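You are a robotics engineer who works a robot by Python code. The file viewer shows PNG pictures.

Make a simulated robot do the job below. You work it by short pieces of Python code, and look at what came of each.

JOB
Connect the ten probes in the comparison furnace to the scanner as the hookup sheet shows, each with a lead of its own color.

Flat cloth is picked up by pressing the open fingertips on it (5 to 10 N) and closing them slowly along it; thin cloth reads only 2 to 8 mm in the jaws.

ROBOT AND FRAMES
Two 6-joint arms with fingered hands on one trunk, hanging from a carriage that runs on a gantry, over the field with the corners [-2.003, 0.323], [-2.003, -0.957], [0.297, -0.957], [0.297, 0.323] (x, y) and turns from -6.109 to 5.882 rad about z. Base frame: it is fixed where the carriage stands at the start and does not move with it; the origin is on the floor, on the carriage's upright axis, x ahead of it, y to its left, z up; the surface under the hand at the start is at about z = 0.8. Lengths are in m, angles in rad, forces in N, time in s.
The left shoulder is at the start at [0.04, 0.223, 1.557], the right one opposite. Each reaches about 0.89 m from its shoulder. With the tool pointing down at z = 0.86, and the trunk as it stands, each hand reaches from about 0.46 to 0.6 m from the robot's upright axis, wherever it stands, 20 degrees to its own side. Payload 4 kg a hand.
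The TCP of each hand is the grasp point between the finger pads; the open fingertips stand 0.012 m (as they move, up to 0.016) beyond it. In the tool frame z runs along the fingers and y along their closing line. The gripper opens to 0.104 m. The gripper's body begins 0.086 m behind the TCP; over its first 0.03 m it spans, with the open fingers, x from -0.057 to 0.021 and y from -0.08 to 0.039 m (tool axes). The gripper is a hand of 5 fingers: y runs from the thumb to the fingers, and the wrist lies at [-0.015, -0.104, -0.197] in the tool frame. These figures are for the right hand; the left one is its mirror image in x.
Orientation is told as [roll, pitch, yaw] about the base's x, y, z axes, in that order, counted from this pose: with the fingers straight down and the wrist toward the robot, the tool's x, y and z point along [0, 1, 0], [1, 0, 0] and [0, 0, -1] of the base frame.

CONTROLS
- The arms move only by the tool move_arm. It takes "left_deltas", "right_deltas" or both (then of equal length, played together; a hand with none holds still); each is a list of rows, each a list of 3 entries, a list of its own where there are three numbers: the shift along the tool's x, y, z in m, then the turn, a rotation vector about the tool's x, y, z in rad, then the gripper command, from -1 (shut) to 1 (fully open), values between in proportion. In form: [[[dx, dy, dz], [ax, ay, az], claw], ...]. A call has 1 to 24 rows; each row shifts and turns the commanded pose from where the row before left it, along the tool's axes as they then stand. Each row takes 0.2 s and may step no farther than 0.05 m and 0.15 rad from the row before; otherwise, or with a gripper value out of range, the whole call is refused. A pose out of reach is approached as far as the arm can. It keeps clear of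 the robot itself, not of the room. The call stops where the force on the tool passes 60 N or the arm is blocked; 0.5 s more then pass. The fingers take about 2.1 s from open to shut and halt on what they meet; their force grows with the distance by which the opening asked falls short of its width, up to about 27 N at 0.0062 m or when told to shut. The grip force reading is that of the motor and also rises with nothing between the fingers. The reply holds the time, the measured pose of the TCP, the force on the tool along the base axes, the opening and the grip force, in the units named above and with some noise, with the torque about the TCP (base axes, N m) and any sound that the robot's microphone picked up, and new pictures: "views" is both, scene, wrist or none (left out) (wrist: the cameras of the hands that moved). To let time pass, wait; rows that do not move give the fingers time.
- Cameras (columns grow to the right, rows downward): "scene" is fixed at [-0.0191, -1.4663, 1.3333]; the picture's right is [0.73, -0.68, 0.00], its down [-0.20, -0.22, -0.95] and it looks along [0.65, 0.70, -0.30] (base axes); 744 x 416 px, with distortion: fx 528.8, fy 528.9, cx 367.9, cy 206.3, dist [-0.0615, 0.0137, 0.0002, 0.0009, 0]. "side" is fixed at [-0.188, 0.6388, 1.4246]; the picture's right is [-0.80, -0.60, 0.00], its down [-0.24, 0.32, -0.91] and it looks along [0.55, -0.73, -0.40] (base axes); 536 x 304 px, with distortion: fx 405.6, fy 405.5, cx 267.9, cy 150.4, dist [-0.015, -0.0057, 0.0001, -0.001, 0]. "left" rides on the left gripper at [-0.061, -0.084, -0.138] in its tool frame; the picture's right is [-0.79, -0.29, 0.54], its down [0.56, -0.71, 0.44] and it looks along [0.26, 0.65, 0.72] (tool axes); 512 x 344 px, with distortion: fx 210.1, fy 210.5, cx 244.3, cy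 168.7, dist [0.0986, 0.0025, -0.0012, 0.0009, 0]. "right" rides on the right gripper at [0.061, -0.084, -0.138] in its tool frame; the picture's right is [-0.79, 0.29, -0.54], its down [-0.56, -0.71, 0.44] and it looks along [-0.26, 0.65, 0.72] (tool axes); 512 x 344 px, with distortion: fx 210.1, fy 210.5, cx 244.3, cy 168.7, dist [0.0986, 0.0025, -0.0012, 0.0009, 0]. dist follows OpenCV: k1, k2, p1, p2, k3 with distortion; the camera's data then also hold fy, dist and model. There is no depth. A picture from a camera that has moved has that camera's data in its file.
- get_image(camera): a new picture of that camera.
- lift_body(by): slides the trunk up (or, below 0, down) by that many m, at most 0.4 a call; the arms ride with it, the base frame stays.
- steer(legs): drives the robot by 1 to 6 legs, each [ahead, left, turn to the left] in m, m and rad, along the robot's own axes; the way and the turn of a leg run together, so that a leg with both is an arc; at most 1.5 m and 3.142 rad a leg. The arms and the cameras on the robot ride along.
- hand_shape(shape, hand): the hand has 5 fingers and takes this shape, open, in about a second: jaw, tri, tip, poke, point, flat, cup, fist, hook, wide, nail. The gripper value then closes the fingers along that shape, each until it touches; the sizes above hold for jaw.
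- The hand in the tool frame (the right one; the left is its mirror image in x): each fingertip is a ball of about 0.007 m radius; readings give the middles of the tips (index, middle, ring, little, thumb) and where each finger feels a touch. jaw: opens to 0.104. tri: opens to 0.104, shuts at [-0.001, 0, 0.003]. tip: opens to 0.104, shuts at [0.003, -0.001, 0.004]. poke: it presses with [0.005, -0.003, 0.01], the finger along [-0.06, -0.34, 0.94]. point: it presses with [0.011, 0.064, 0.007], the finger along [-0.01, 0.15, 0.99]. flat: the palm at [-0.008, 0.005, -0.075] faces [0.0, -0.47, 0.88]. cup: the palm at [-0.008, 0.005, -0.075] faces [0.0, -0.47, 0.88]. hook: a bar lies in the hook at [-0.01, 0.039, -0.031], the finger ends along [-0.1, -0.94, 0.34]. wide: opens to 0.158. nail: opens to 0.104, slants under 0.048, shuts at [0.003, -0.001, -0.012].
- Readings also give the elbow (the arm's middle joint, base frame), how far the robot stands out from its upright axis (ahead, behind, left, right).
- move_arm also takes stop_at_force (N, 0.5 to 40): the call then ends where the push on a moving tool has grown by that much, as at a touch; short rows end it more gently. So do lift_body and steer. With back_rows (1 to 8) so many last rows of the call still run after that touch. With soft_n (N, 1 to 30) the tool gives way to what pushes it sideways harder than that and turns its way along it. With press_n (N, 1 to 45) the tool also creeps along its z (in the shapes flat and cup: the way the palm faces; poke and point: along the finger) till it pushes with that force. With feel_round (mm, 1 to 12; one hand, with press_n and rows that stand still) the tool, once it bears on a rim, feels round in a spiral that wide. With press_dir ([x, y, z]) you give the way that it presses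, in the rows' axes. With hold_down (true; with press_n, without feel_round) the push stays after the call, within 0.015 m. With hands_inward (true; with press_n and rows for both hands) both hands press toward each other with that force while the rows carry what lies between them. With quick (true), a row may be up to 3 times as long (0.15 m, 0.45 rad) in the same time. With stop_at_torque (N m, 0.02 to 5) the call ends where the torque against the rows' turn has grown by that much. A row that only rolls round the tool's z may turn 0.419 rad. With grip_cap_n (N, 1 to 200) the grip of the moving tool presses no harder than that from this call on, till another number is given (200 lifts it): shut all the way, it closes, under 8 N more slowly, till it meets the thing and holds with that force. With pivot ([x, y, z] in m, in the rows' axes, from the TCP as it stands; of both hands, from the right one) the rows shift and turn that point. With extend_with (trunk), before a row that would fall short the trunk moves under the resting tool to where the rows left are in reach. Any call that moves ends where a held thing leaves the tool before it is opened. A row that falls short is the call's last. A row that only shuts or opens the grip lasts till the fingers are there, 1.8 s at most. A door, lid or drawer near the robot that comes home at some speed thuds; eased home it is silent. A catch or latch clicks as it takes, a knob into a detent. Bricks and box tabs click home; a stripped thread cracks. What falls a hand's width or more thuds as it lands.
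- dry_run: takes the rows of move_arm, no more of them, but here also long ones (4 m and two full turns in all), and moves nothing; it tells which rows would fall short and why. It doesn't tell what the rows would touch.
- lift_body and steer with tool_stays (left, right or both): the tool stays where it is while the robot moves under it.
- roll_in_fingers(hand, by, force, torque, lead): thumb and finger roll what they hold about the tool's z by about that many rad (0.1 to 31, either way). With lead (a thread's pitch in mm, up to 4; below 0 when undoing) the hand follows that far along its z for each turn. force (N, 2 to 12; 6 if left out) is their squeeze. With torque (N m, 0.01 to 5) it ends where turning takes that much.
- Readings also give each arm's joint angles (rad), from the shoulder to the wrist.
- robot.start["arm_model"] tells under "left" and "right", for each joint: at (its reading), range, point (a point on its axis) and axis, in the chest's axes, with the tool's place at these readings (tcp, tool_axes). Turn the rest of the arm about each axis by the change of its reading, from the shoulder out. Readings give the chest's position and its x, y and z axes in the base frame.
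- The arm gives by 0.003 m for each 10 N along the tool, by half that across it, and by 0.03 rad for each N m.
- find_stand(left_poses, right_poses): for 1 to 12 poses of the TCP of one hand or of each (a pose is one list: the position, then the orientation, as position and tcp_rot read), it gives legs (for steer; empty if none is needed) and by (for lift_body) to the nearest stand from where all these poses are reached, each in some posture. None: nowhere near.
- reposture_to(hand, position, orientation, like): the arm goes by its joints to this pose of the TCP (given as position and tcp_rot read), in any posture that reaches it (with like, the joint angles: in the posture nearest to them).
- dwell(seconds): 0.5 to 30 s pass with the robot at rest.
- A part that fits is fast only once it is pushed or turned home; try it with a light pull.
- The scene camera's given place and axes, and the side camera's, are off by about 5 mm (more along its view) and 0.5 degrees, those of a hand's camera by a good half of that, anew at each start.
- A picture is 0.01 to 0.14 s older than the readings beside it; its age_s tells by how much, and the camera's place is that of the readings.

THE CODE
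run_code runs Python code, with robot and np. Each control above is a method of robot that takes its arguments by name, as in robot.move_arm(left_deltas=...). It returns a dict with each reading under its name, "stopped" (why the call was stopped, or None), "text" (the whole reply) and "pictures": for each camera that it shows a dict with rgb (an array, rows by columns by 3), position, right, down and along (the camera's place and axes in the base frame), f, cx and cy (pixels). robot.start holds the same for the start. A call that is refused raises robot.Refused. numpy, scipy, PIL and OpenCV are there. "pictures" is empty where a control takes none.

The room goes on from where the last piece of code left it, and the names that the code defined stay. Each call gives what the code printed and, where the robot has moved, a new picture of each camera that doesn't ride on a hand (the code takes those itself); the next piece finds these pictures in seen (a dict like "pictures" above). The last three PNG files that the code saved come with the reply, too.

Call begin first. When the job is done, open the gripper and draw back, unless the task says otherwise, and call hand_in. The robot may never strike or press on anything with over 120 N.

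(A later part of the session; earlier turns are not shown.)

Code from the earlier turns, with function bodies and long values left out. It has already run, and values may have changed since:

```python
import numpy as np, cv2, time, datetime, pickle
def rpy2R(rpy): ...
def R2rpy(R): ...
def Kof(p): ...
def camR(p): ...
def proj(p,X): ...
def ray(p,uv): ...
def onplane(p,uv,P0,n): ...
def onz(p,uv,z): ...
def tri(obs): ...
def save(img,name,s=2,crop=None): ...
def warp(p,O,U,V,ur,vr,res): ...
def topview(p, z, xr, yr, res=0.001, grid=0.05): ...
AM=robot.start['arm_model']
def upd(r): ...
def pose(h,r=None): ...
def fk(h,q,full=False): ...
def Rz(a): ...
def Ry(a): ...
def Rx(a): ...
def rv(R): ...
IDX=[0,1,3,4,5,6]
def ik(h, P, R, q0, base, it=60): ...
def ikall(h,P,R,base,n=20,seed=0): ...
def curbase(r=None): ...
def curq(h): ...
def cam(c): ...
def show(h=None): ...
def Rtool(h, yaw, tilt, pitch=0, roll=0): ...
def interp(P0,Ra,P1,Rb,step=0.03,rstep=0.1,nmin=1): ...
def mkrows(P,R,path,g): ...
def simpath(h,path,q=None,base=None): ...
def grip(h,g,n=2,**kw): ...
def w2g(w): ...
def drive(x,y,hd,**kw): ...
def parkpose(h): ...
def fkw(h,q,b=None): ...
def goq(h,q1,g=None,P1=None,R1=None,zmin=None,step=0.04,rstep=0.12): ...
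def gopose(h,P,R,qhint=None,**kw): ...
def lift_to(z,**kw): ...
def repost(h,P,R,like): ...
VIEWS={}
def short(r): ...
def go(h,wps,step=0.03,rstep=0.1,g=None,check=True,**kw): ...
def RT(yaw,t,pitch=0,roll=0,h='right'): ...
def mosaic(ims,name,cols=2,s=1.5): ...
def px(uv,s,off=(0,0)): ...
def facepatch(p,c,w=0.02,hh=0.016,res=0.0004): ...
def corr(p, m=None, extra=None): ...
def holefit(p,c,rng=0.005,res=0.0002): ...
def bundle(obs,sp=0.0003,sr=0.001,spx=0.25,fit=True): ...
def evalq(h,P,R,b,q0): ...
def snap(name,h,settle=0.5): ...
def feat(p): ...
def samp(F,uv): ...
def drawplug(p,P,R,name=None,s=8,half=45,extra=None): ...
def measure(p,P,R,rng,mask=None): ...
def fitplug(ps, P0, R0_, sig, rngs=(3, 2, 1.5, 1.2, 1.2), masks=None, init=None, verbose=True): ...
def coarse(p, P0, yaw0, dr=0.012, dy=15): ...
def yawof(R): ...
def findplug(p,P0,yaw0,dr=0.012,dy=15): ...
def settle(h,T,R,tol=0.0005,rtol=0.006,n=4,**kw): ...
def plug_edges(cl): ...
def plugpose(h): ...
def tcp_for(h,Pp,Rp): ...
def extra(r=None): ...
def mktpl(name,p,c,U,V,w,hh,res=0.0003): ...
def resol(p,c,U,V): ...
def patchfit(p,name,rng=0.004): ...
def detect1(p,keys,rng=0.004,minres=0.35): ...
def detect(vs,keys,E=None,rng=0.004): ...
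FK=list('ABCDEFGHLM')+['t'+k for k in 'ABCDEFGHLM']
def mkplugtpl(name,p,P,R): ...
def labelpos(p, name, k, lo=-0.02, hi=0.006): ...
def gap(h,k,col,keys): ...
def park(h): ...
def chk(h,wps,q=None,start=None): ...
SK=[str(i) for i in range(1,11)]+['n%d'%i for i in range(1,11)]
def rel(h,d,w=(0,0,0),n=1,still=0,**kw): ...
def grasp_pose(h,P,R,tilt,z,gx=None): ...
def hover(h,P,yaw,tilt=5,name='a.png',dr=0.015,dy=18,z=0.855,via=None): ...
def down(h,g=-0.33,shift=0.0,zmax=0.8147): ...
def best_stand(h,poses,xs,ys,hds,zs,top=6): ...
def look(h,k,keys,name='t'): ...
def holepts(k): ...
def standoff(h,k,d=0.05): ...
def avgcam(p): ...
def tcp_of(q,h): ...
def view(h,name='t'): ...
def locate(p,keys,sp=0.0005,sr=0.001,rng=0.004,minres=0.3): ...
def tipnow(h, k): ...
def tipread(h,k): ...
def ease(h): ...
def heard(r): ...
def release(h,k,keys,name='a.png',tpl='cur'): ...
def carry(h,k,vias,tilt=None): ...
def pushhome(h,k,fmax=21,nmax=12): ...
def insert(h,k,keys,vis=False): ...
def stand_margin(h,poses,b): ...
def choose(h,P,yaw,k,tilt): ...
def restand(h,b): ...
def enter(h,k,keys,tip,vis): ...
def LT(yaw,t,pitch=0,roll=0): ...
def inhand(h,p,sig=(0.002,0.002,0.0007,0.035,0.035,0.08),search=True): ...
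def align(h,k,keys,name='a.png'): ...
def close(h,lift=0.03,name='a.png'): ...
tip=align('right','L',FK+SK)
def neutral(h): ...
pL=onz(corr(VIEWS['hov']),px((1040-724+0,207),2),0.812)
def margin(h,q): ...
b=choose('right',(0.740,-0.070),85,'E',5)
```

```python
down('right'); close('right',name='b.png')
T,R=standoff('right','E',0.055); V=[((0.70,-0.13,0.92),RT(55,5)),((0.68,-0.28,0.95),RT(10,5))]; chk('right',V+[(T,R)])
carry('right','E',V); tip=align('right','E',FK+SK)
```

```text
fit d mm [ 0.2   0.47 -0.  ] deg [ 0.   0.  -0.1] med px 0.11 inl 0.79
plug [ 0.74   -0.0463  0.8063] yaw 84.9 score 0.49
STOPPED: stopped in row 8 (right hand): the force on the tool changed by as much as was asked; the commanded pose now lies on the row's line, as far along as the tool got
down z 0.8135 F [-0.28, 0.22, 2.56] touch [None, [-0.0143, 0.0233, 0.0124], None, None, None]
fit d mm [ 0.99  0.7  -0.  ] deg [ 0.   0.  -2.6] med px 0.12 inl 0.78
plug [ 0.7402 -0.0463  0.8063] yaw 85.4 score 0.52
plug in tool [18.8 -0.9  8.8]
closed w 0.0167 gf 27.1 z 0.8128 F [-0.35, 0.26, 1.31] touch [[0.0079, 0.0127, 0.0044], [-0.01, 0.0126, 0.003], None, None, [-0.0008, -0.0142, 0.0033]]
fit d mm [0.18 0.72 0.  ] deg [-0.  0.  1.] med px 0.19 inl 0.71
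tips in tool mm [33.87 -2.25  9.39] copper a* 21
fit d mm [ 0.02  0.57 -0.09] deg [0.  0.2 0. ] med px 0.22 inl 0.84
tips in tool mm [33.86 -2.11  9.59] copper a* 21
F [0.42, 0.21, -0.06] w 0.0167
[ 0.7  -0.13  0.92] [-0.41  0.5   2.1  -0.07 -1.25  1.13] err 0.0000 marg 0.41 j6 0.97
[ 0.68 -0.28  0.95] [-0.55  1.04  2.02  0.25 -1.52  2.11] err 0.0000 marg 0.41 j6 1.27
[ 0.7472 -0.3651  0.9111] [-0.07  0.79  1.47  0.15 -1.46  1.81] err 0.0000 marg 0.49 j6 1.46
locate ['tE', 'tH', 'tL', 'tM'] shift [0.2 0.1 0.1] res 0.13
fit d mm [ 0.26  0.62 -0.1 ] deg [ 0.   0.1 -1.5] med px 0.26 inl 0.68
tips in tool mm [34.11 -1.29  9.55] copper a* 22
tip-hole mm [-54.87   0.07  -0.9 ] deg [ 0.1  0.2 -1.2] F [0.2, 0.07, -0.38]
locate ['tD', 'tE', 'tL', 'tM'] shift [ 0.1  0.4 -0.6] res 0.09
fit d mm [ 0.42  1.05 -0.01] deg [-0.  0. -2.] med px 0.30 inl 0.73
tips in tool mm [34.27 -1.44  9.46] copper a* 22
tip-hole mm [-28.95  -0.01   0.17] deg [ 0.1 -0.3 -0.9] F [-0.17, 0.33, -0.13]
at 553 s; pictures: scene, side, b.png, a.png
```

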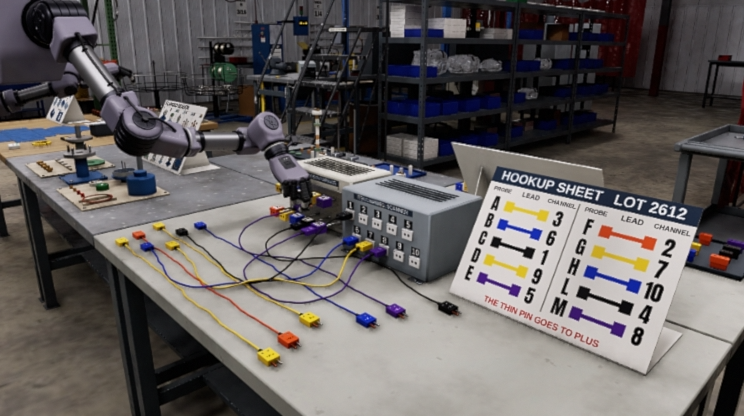

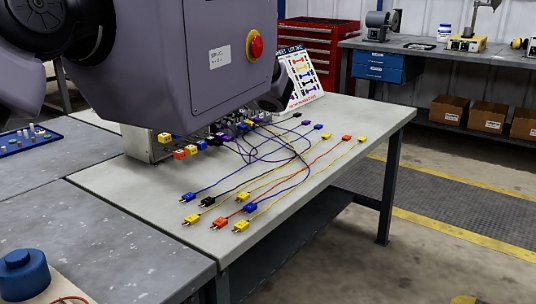

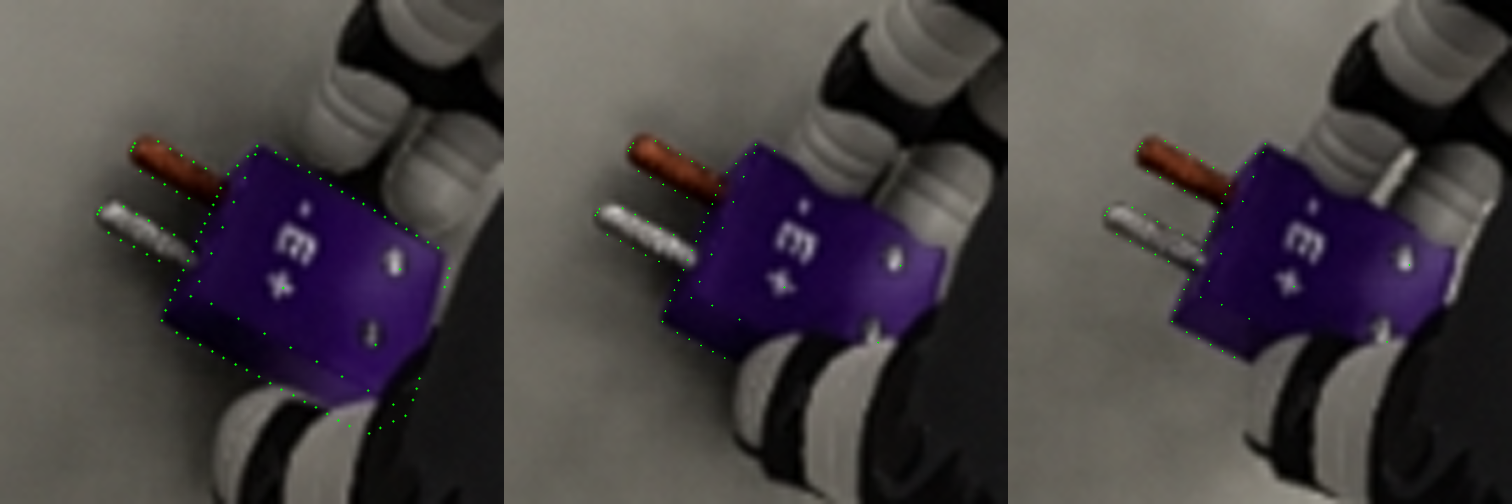

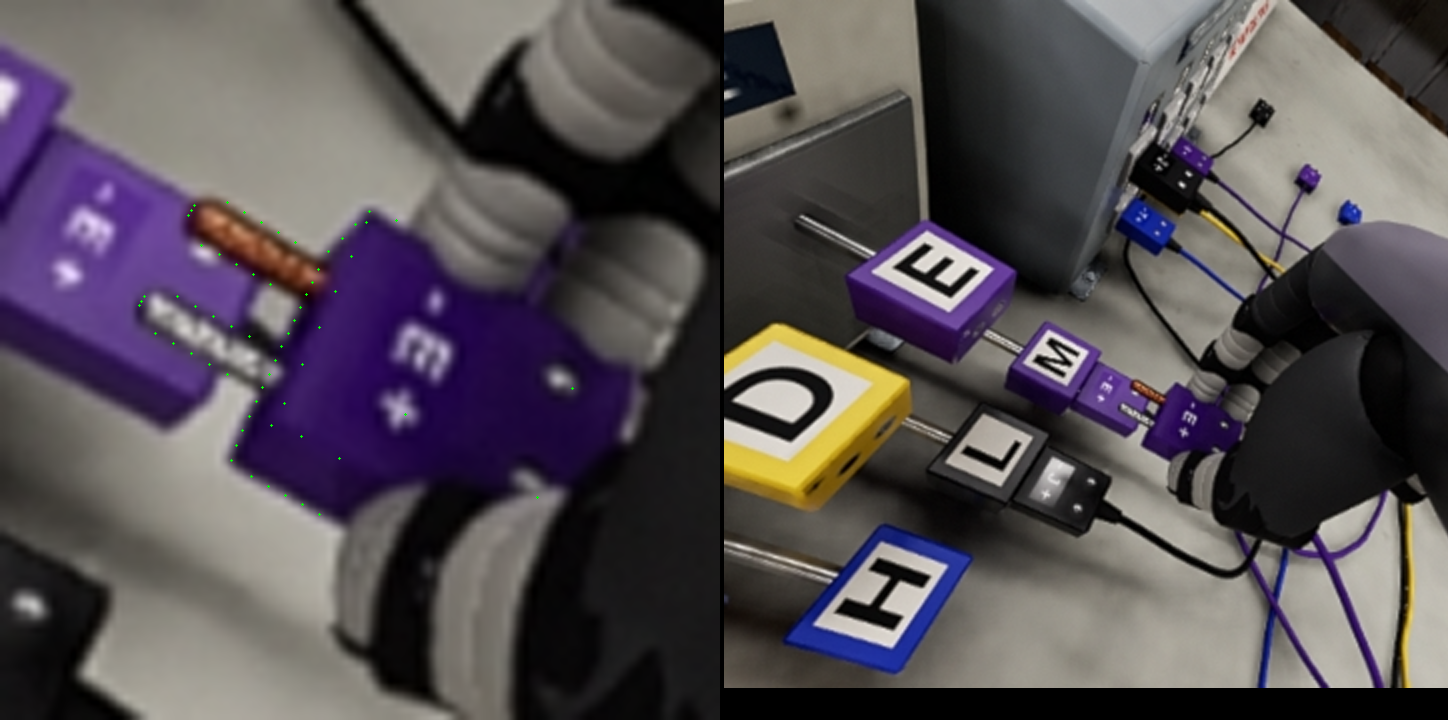

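```python
enter('right','E',FK,tip,True); pushhome('right','E'); release('right','E',FK+SK)
```

```text
locate ['tD', 'tE', 'tL'] shift [ 0.7  0.9 -0. ] res 0.09
  tip(seen) [-4.8 -0.8 -0.1] F [0.19, -0.52, -0.23]
locate ['tD', 'tE', 'tL'] shift [ 0.4  0.2 -0.2] res 0.08
  tip(seen) [-4.1  0.1 -0.1] F [-0.07, 0.17, -0.48]
locate ['tD', 'tE', 'tL'] shift [ 0.1  0.3 -0.2] res 0.1
  tip(seen) [ 5.7 -0.5 -0.3] F [-4.11, -0.36, 0.44]
  push [ 9.3 -0.7  0.3] F [-3.4 -0.6  0.1] 
  push [11.1  0.2 -0. ] F [-6.7 -0.2  0.6] 
  push [12.2 -0.9 -0. ] F [-9.2  0.4  1. ] 
  push [14.4 -0.5  0.4] F [-9.5  0.1  0.4] 
  push [17.7 -0.8  0.6] F [-10.2   0.6   0.1] snap
  push [18.2 -1.   0.2] F [-14.2   1.    1.6] 
  eased F [-2.7, -0.54, -1.7]
locate ['D', 'tE', 'tH'] shift [ 0.   0.1 -0.4] res 0.17
AFTER RELEASE E gap -0.2 side 0.2 sc 0.89
at 575 s; pictures: scene, side, a.png
```

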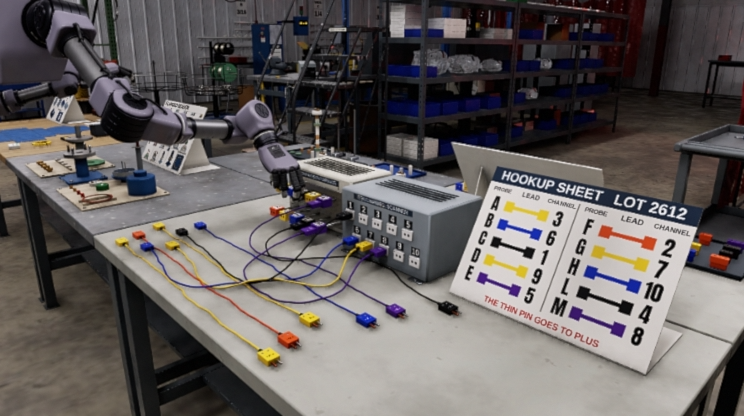

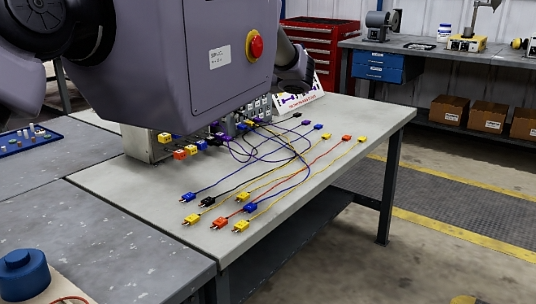

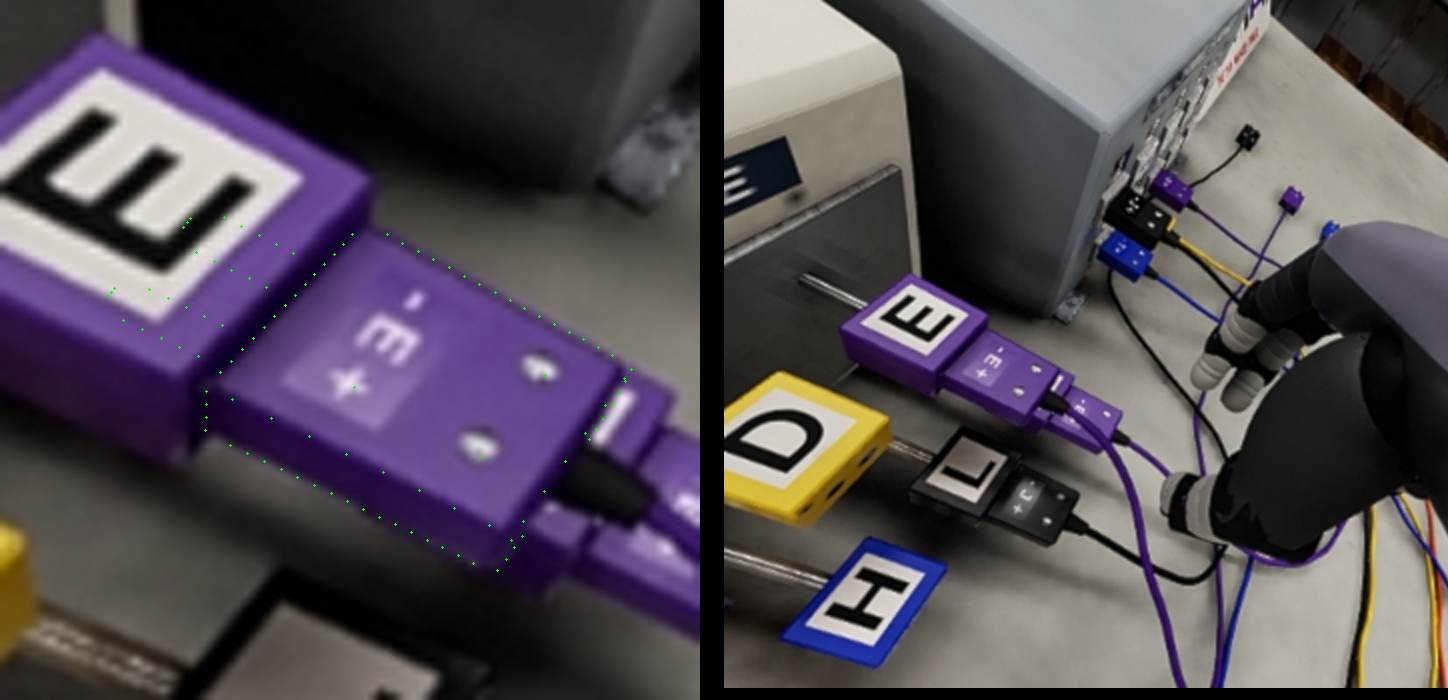

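```python
go('right',[((0.73,-0.34,0.98),None),((0.66,-0.27,0.98),RT(10,20))]); a=view('right','o2')
go('right',((0.64,-0.16,0.93),RT(15,35))); b=view('right','o3')
def gridon(p,z,s=2.5):
    im=cv2.resize(p['rgb'],None,fx=s,fy=s,interpolation=cv2.INTER_CUBIC)
    return im
mosaic([a['rgb'][:,:330],b['rgb'][:,:330]],'a.png',2,2.4)
save(cam('scene'),'b.png',5,(200,170,400,300))
```

```text
Traceback (most recent call last):
  File "code86", line 2, in <module>
    go('right',[((0.73,-0.34,0.98),None),((0.66,-0.27,0.98),RT(10,20))]); a=view('right','o2')
    ~~^^^^^^^^^^^^^^^^^^^^^^^^^^^^^^^^^^^^^^^^^^^^^^^^^^^^^^^^^^^^^^^^^^
Exception: path check failed err 0.049 q [-0.7119  1.3533  0.      2.0784  0.4506 -1.3648  2.4974] at [ 0.695 -0.305  0.98 ]
at 575 s; pictures: none, as the robot has not moved
```

```python
lift_to(1.44)
W=[((0.67,-0.27,0.99),RT(10,20))]; chk('right',W); go('right',W); a=view('right','o2')
go('right',((0.64,-0.16,0.93),RT(15,35))); b=view('right','o3')
mosaic([a['rgb'][:,:330],b['rgb'][:,:330]],'a.png',2,2.4)
save(cam('scene'),'b.png',5,(200,170,400,300))
```

```text
[ 0.67 -0.27  0.99] [-0.77  1.04  2.02 -0.01 -1.22  2.46] err 0.0001 marg 0.38 j6 1.22
at 580 s; pictures: scene, side, a.png, b.png
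```

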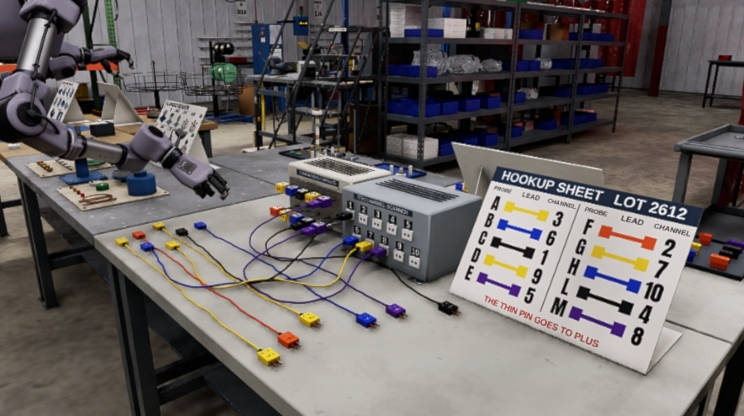

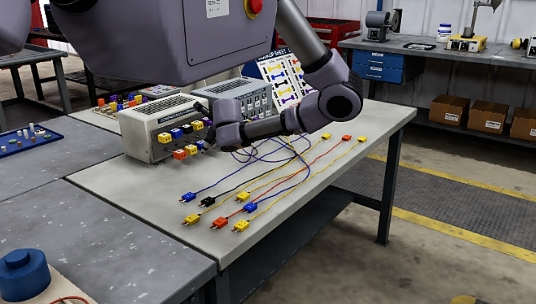

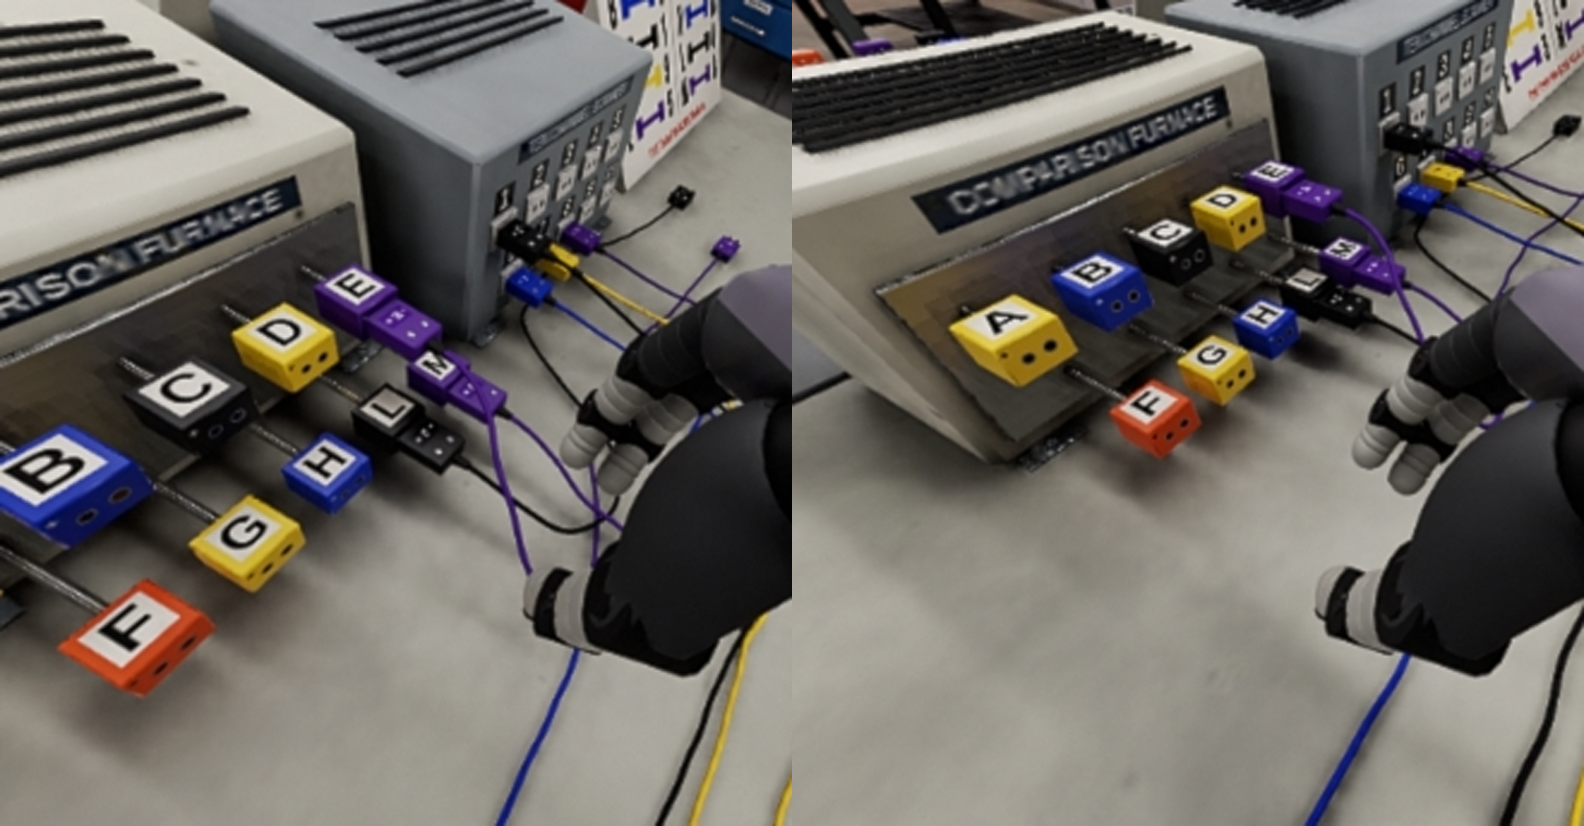

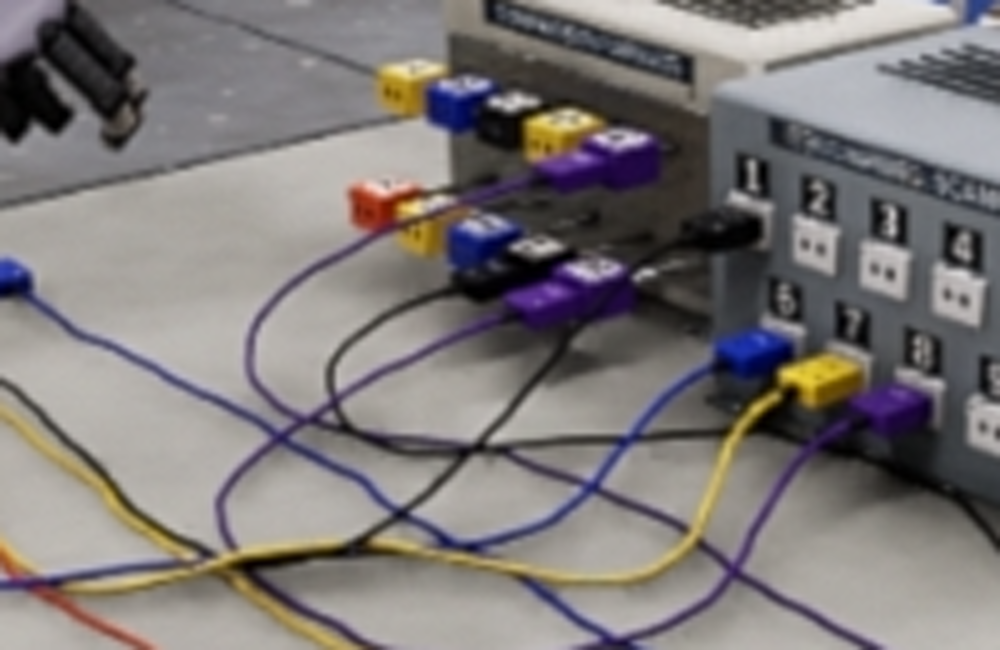

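```python
sc2=cam('scene')
for uv in [(490,420),(500,470),(515,525),(528,570)]:
    best=None
    pts=np.array([(540,178),(470,195),(400,222),(330,258),(275,295),(250,345),(255,390),(300,420)],float)
    for i in range(len(pts)-1):
        for t in np.linspace(0,1,10):
            X,res=tri([(a,px(uv,2.4)),(sc2,px(pts[i]*(1-t)+pts[i+1]*t,5)+[200,170])]); e=np.abs(res).sum()
            if best is None or e<best[0]: best=(e,X)
    print(best)
def carry(h,k,vias,above=True):
    T,R=standoff(h,k,0.055)
    W=list(vias)+([(T+[-0.01,0,0.025],R)] if above else [])+[(T,R)]
    r=go(h,W,step=0.018,rstep=0.08)
    if r['stopped']: raise Exception('stopped in carry')
go('right',((0.66,-0.14,0.94),RT(50,5)))
b=choose('right',(0.63,-0.055),88,'H',5); restand('right',b)
Pp,Rp=hover('right',(0.63,-0.036),88,tilt=5); show('right')
```

```text
(np.float64(1.5), array([ 0.7442, -0.3425,  0.9009]))
(np.float64(0.30000000000000004), array([ 0.7227, -0.3239,  0.8896]))
(np.float64(1.3), array([ 0.699 , -0.3071,  0.8753]))
(np.float64(0.4), array([ 0.6809, -0.2953,  0.8624]))
now 0.27 best (np.float64(0.35021938717684825), (0.24, 0.25, 0.2, 1.38))
fit d mm [ 0.36 -0.04 -0.  ] deg [-0.   0.   0.1] med px 0.22 inl 0.83
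plug [ 0.63   -0.0376  0.8063] yaw 88.1 score 0.80
right P [0.6302, -0.0698, 0.8562] rpy [0.086, 0.004, -0.038] F [0.9, 0.2, 0.1] w 0.0477 gf 0.2 q [-0.562, 0.302, 0.0, 1.883, 0.075, -0.677, 0.445]
base [0.2714 0.2309 0.174  1.441 ] t 584.8
at 585 s; pictures: scene, side, a.png
```

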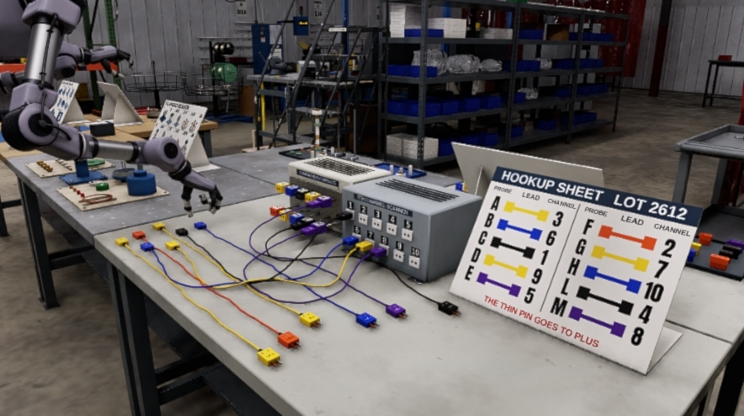

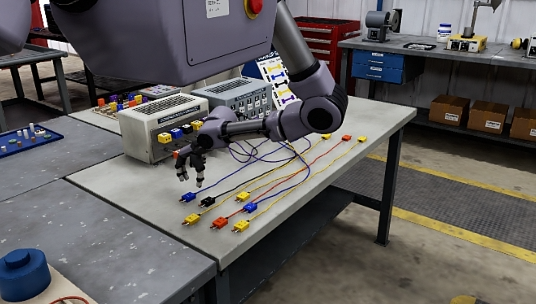

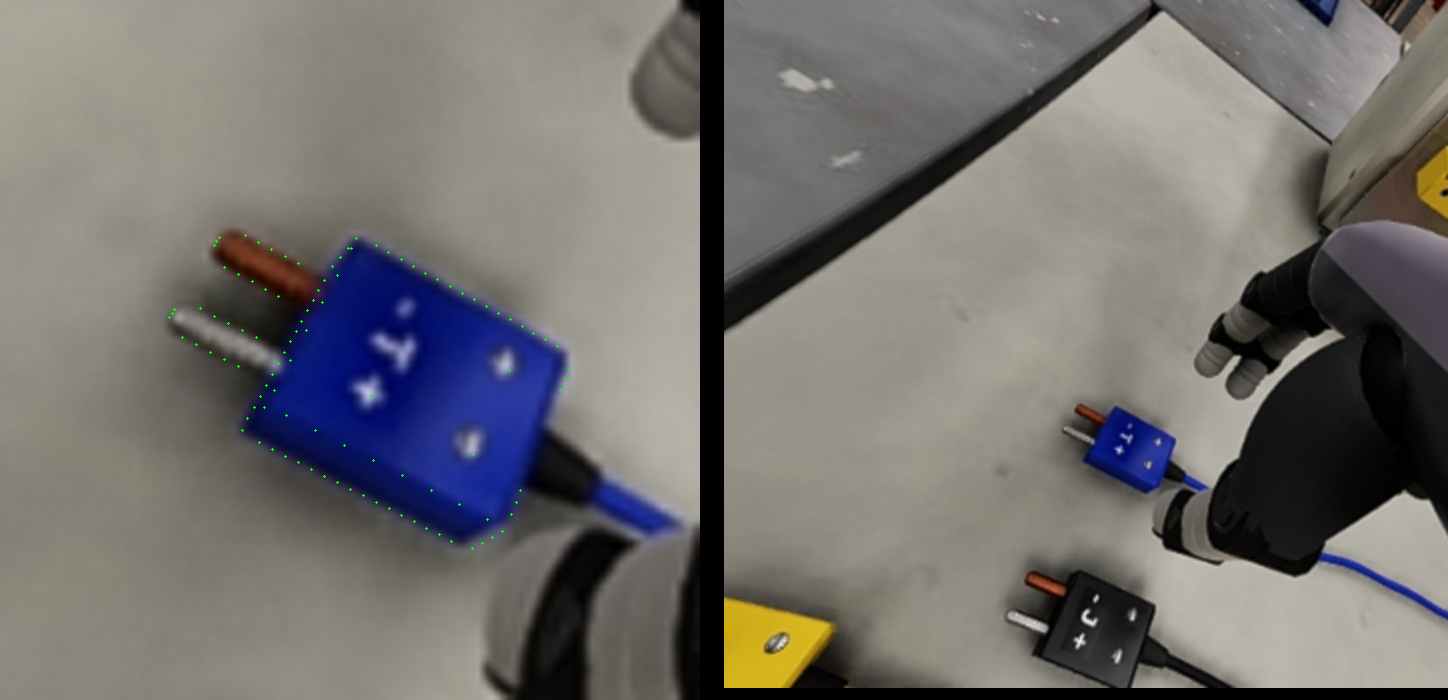

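```python
def carry(h,k,vias,above=True,d=0.055):
    T,R=standoff(h,k,d)
    W=list(vias)+([(T+[-0.01,0,0.025],R)] if above else [(T+[0,0.05,0.003],R)])+[(T,R)]
    r=go(h,W,step=0.018,rstep=0.08)
    if r['stopped']: raise Exception('stopped in carry')
down('right'); close('right',name='b.png')
carry('right','H',[((0.66,-0.10,0.88),RT(55,5)),((0.705,-0.18,0.87),RT(8,5))],above=False,d=0.04); tip=align('right','H',FK+SK)
save(cam('scene'),'c.png',5,(200,170,400,300))
```

```text
fit d mm [ 0.03  0.2  -0.  ] deg [0.  0.  0.2] med px 0.17 inl 0.80
plug [ 0.6298 -0.0376  0.8063] yaw 88.3 score 0.55
STOPPED: stopped in row 8 (right hand): the force on the tool changed by as much as was asked; the commanded pose now lies on the row's line, as far along as the tool got
down z 0.8126 F [0.04, 0.29, 1.14] touch [None, [-0.0143, 0.0177, 0.0112], None, None, None]
fit d mm [ 0.65  0.41 -0.  ] deg [ 0.   0.  -0.4] med px 0.17 inl 0.78
plug [ 0.6315 -0.0369  0.8063] yaw 87.9 score 0.57
plug in tool [20.2  0.7  8.1]
closed w 0.0171 gf 27.1 z 0.8127 F [0.29, -0.02, 2.2] touch [[0.0069, 0.0127, 0.0041], [-0.0108, 0.0134, 0.005], None, None, [-0.0013, -0.0137, 0.0031]]
fit d mm [-0.31  0.37 -0.01] deg [0.  0.2 1.1] med px 0.28 inl 0.70
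tips in tool mm [34.95 -1.09  9.71] copper a* 23
fit d mm [-0.02  0.13 -0.08] deg [0.  0.2 0.1] med px 0.14 inl 0.80
tips in tool mm [34.92 -0.94  9.9 ] copper a* 22
F [0.13, 0.19, 0.04] w 0.017
locate ['D', 'G', 'tH', 'tL', 'tM'] shift [ 0.4 -0.3 -0.3] res 0.08
fit d mm [ 0.    0.34 -0.09] deg [ 0.1  0.2 -0.1] med px 0.18 inl 0.74
tips in tool mm [34.93 -1.02  9.93] copper a* 20
tip-hole mm [-41.06  -1.02   1.69] deg [ 0.   0.1 -0.2] F [-0.29, -0.09, -0.05]
locate ['C', 'D', 'tG', 'tH', 'tL', 'tM'] shift [-0.6  0.  -0.4] res 0.09
fit d mm [-0.09  0.31 -0.08] deg [ 0.   0.2 -0. ] med px 0.25 inl 0.70
tips in tool mm [34.84 -1.01  9.91] copper a* 21
tip-hole mm [-30.33   1.2   -1.08] deg [ 0.   0.2 -0.2] F [-0.04, 0.26, -0.13]
at 603 s; pictures: scene, side, b.png, a.png, c.png
```

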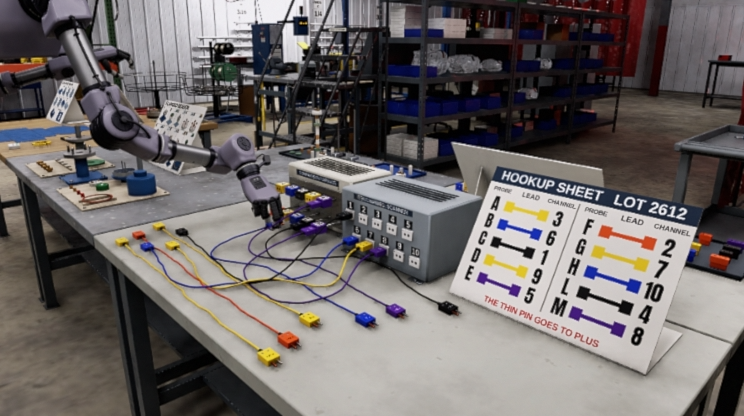

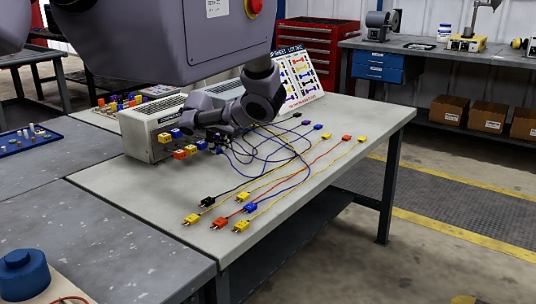

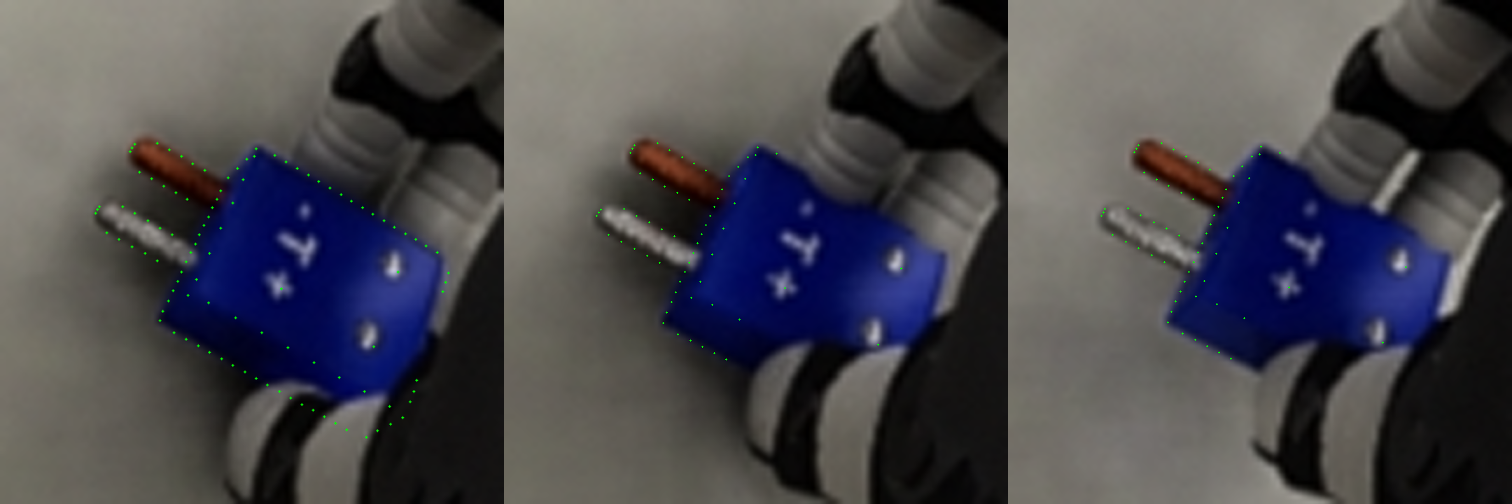

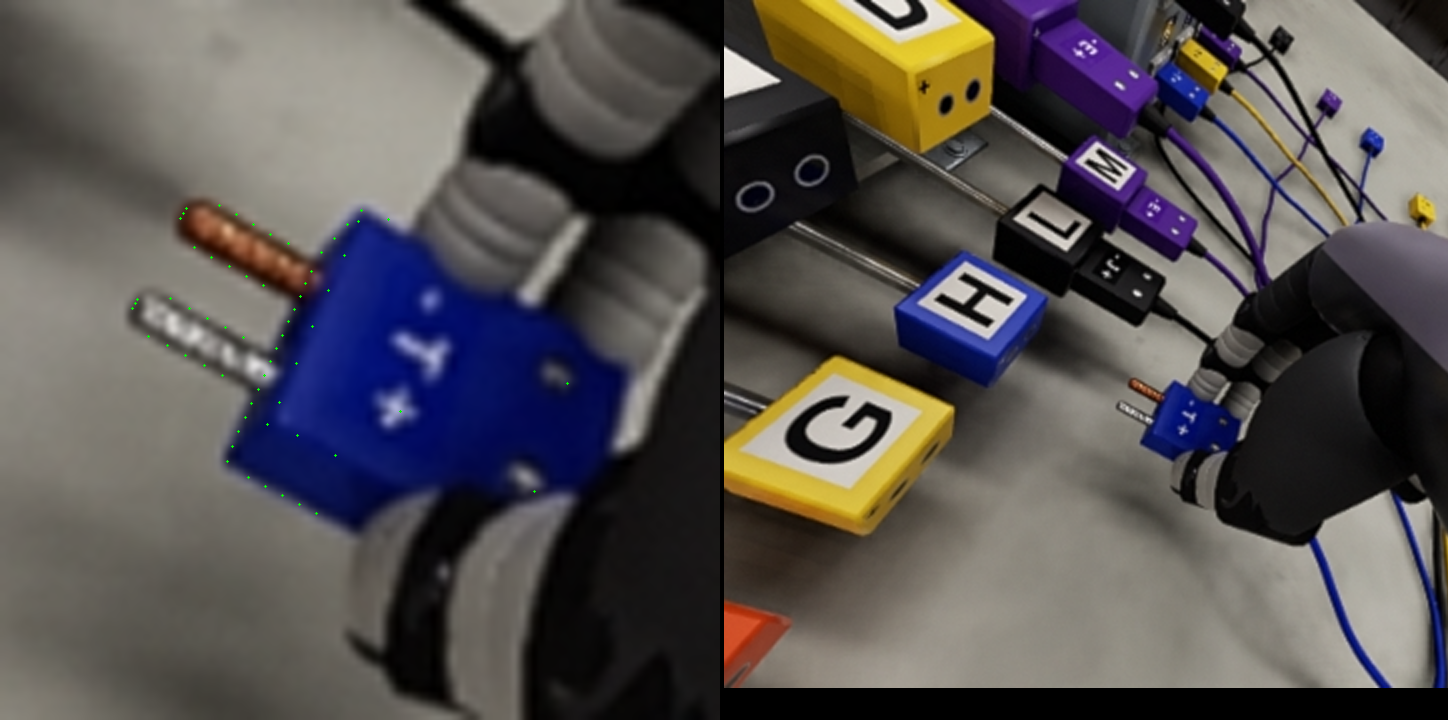

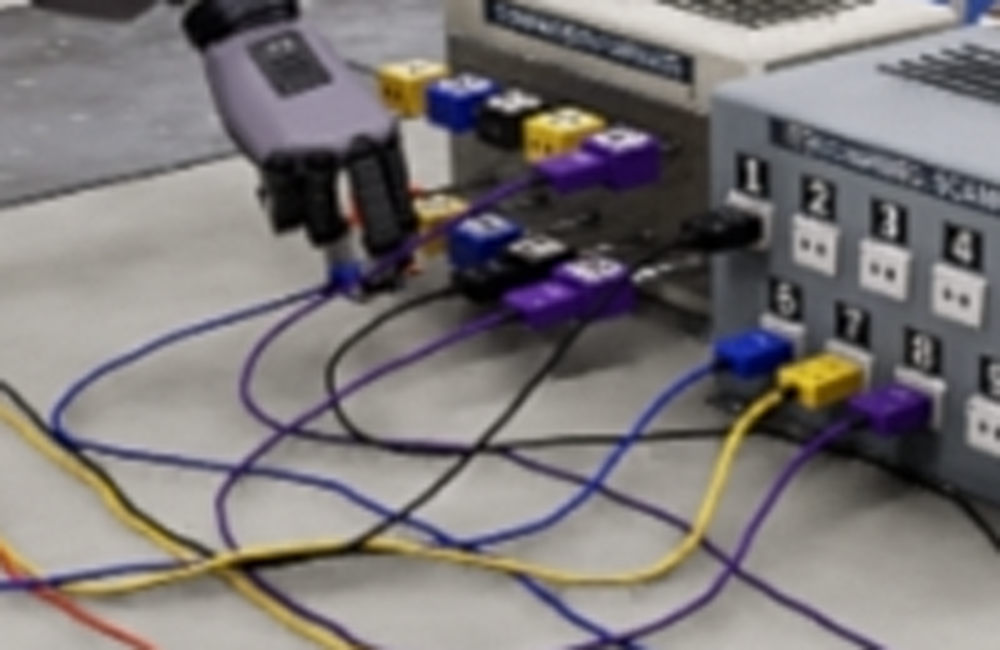

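```python
enter('right','H',FK,tip,True); pushhome('right','H'); release('right','H',FK+SK)
```

```text
locate ['D', 'tC', 'tD', 'tE', 'tG', 'tH', 'tL', 'tM'] shift [0.1 0.  0.2] res 0.07
  tip(seen) [-3.6  0.1  0.5] F [-0.34, -0.53, -0.38]
locate ['tC', 'tD', 'tE', 'tG', 'tH', 'tL', 'tM'] shift [-0.5 -0.1  0.9] res 0.05
  tip(seen) [4.6 0.  0.1] F [-3.09, -1.1, 0.12]
  push [ 9.5 -0.2  0.4] F [-3.2 -1.  -0. ] 
  push [10.1  0.7 -0.7] F [-6.1  0.2  0.1] 
  push [10.6 -0.7 -0.3] F [-8.8  0.5  1.4] 
  push [11.7 -0.3 -0.8] F [-10.8   0.7   1.7] 
  push [15.4 -0.6 -1. ] F [-9.5  0.3  0.1] snap
  push [15.8 -0.8 -1.1] F [-12.9   0.3   0.2] 
  eased F [-3.27, -0.39, -2.49]
locate ['D', 'G', 'tH', 'tL', 'tM'] shift [ 0.1 -0.3  0.1] res 0.05
AFTER RELEASE H gap -0.2 side -0.0 sc 0.88
at 624 s; pictures: scene, side, a.png
```

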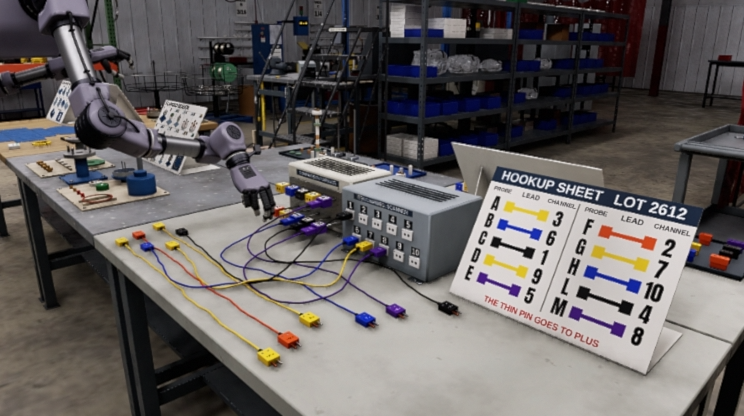

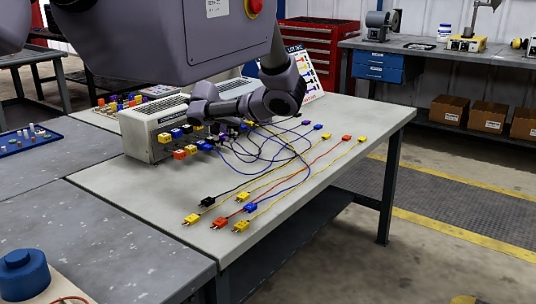

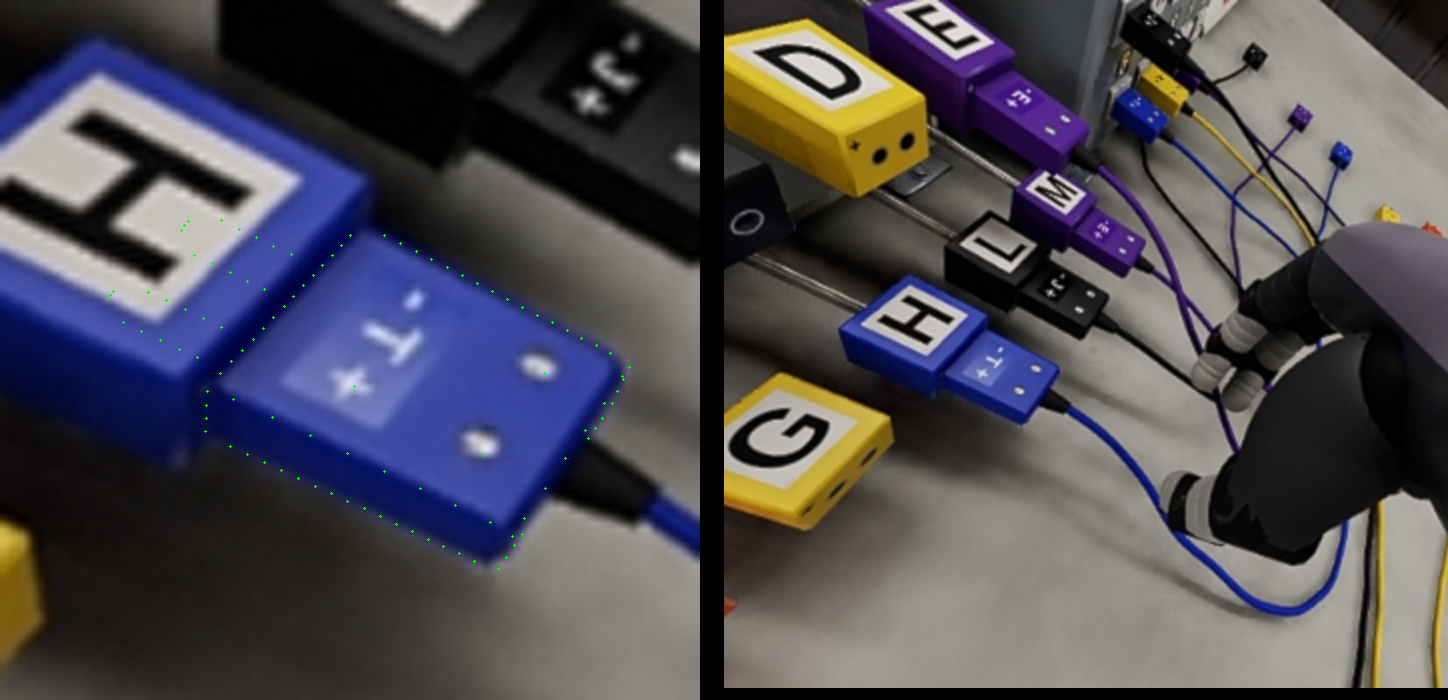

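```python
go('right',[((0.70,-0.27,0.94),None),((0.66,-0.14,0.94),RT(50,5))])
b=choose('right',(0.538,0.02),88,'D',5); restand('right',b)
Pp,Rp=hover('right',(0.538,0.040),88,tilt=5); show('right')
```

```text
now 0.15 best (np.float64(0.25170224663815527), (0.27, 0.25, 0.2, 1.42))
stand [0.2679 0.2494 0.203  1.4224] [ 0.6589 -0.1419  0.9402]
fit d mm [-0.3   0.39 -0.  ] deg [-0.   0.  -0.8] med px 0.14 inl 0.79
plug [0.5339 0.0397 0.8063] yaw 90.2 score 0.73
right P [0.537, 0.0059, 0.8551] rpy [0.084, 0.001, -0.033] F [-0.3, 0.6, -0.5] w 0.0484 gf 0.1 q [-0.81, 0.063, 0.0, 2.073, -0.115, -0.625, 0.393]
base [0.2679 0.2494 0.203  1.4224] t 632.0
at 632 s; pictures: scene, side, a.png
```

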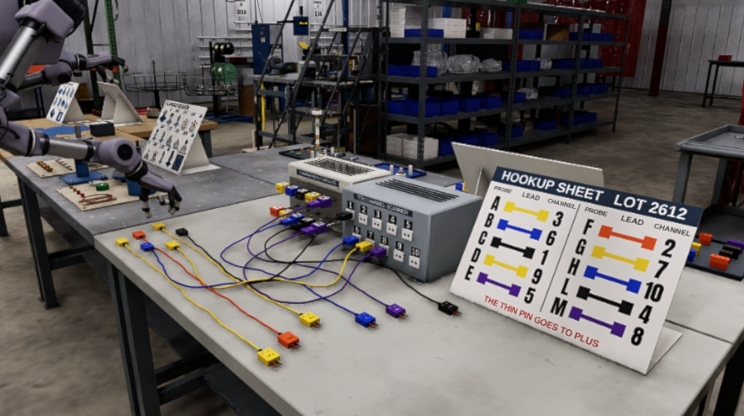

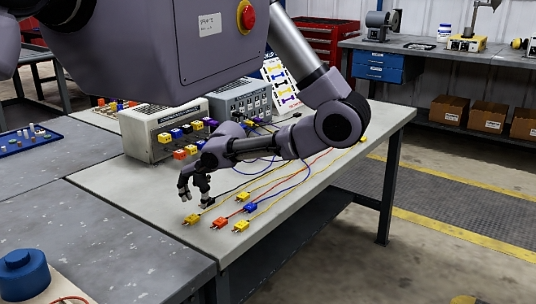

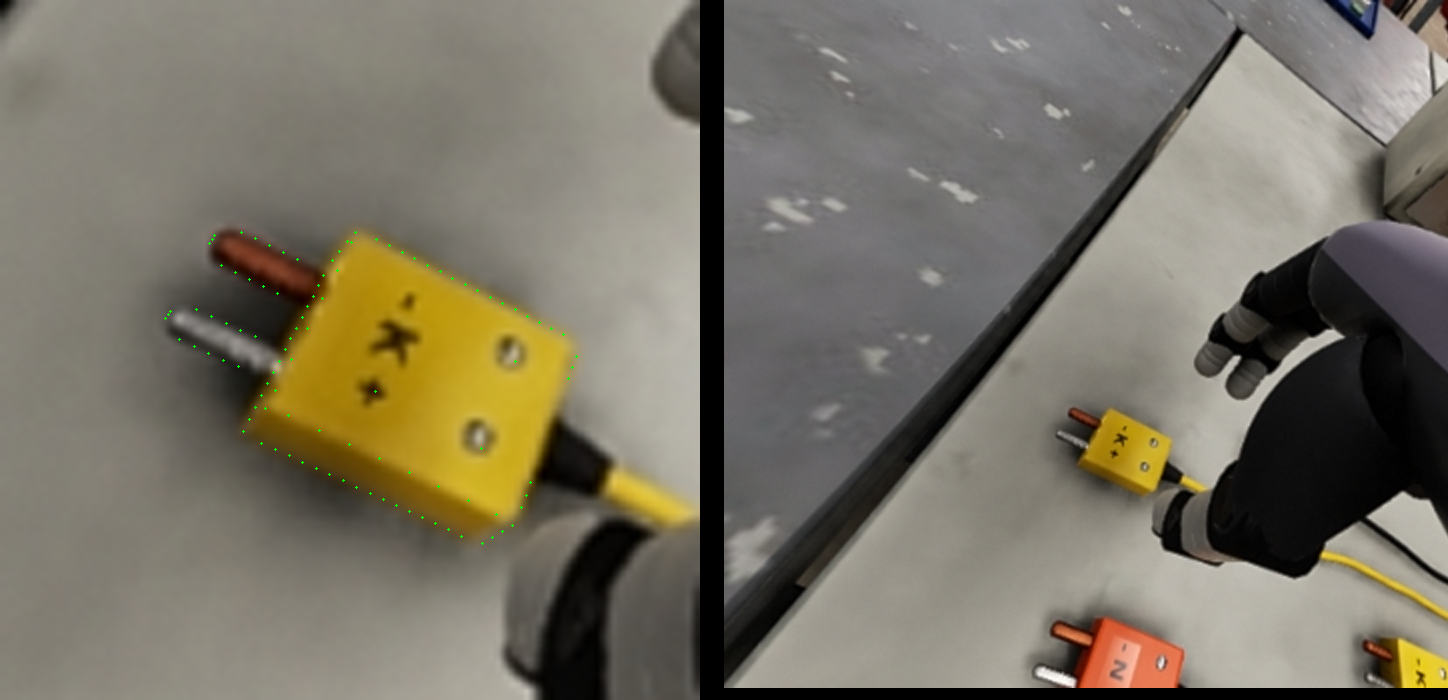

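```python
down('right'); close('right',name='b.png')
T,R=standoff('right','D',0.055); V=[((0.55,-0.01,0.90),RT(85,5)),((0.62,-0.10,0.95),RT(55,5)),((0.70,-0.24,0.96),RT(12,5))]; chk('right',V+[(T,R)])
```

```text
fit d mm [ 0.48  0.39 -0.  ] deg [0.  0.  0.1] med px 0.17 inl 0.74
plug [0.5335 0.0402 0.8063] yaw 90.3 score 0.52
STOPPED: stopped in row 8 (right hand): the force on the tool changed by as much as was asked; the commanded pose now lies on the row's line, as far along as the tool got
down z 0.8139 F [-0.21, -0.1, 1.53] touch [None, [-0.0139, 0.0228, 0.0123], None, None, None]
fit d mm [ 0.14  0.39 -0.  ] deg [0.  0.  0.1] med px 0.24 inl 0.73
plug [0.5331 0.0393 0.8063] yaw 90.4 score 0.68
plug in tool [20.  -0.9  9.3]
closed w 0.0172 gf 26.9 z 0.8134 F [0.0, -0.29, 0.13] touch [[0.0068, 0.0117, 0.004], [-0.01, 0.0105, 0.0026], None, None, [-0.0014, -0.0143, 0.0028]]
fit d mm [-0.49  0.51 -0.02] deg [-0.   0.  -0.5] med px 0.32 inl 0.68
tips in tool mm [34.56 -1.72  9.75] copper a* 21
fit d mm [-0.29  0.38 -0.06] deg [-0.   0.1 -0.2] med px 0.20 inl 0.82
tips in tool mm [34.27 -1.49  9.83] copper a* 22
F [0.06, -0.89, -0.49] w 0.0172
[ 0.55 -0.01  0.9 ] [-0.83  0.16  2.21 -0.13 -0.76  0.53] err 0.0000 marg 0.30 j6 0.65
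[ 0.62 -0.1   0.95] [-0.71  0.51  2.22 -0.22 -1.14  1.31] err 0.0000 marg 0.29 j6 0.79
[ 0.7  -0.24  0.96] [-0.39  0.78  1.9   0.07 -1.52  1.89] err 0.0000 marg 0.31 j6 1.17
[ 0.7468 -0.3158  0.9112] [-0.09  0.69  1.42  0.04 -1.39  1.82] err 0.0000 marg 0.50 j6 1.39
at 642 s; pictures: scene, side, b.png
```

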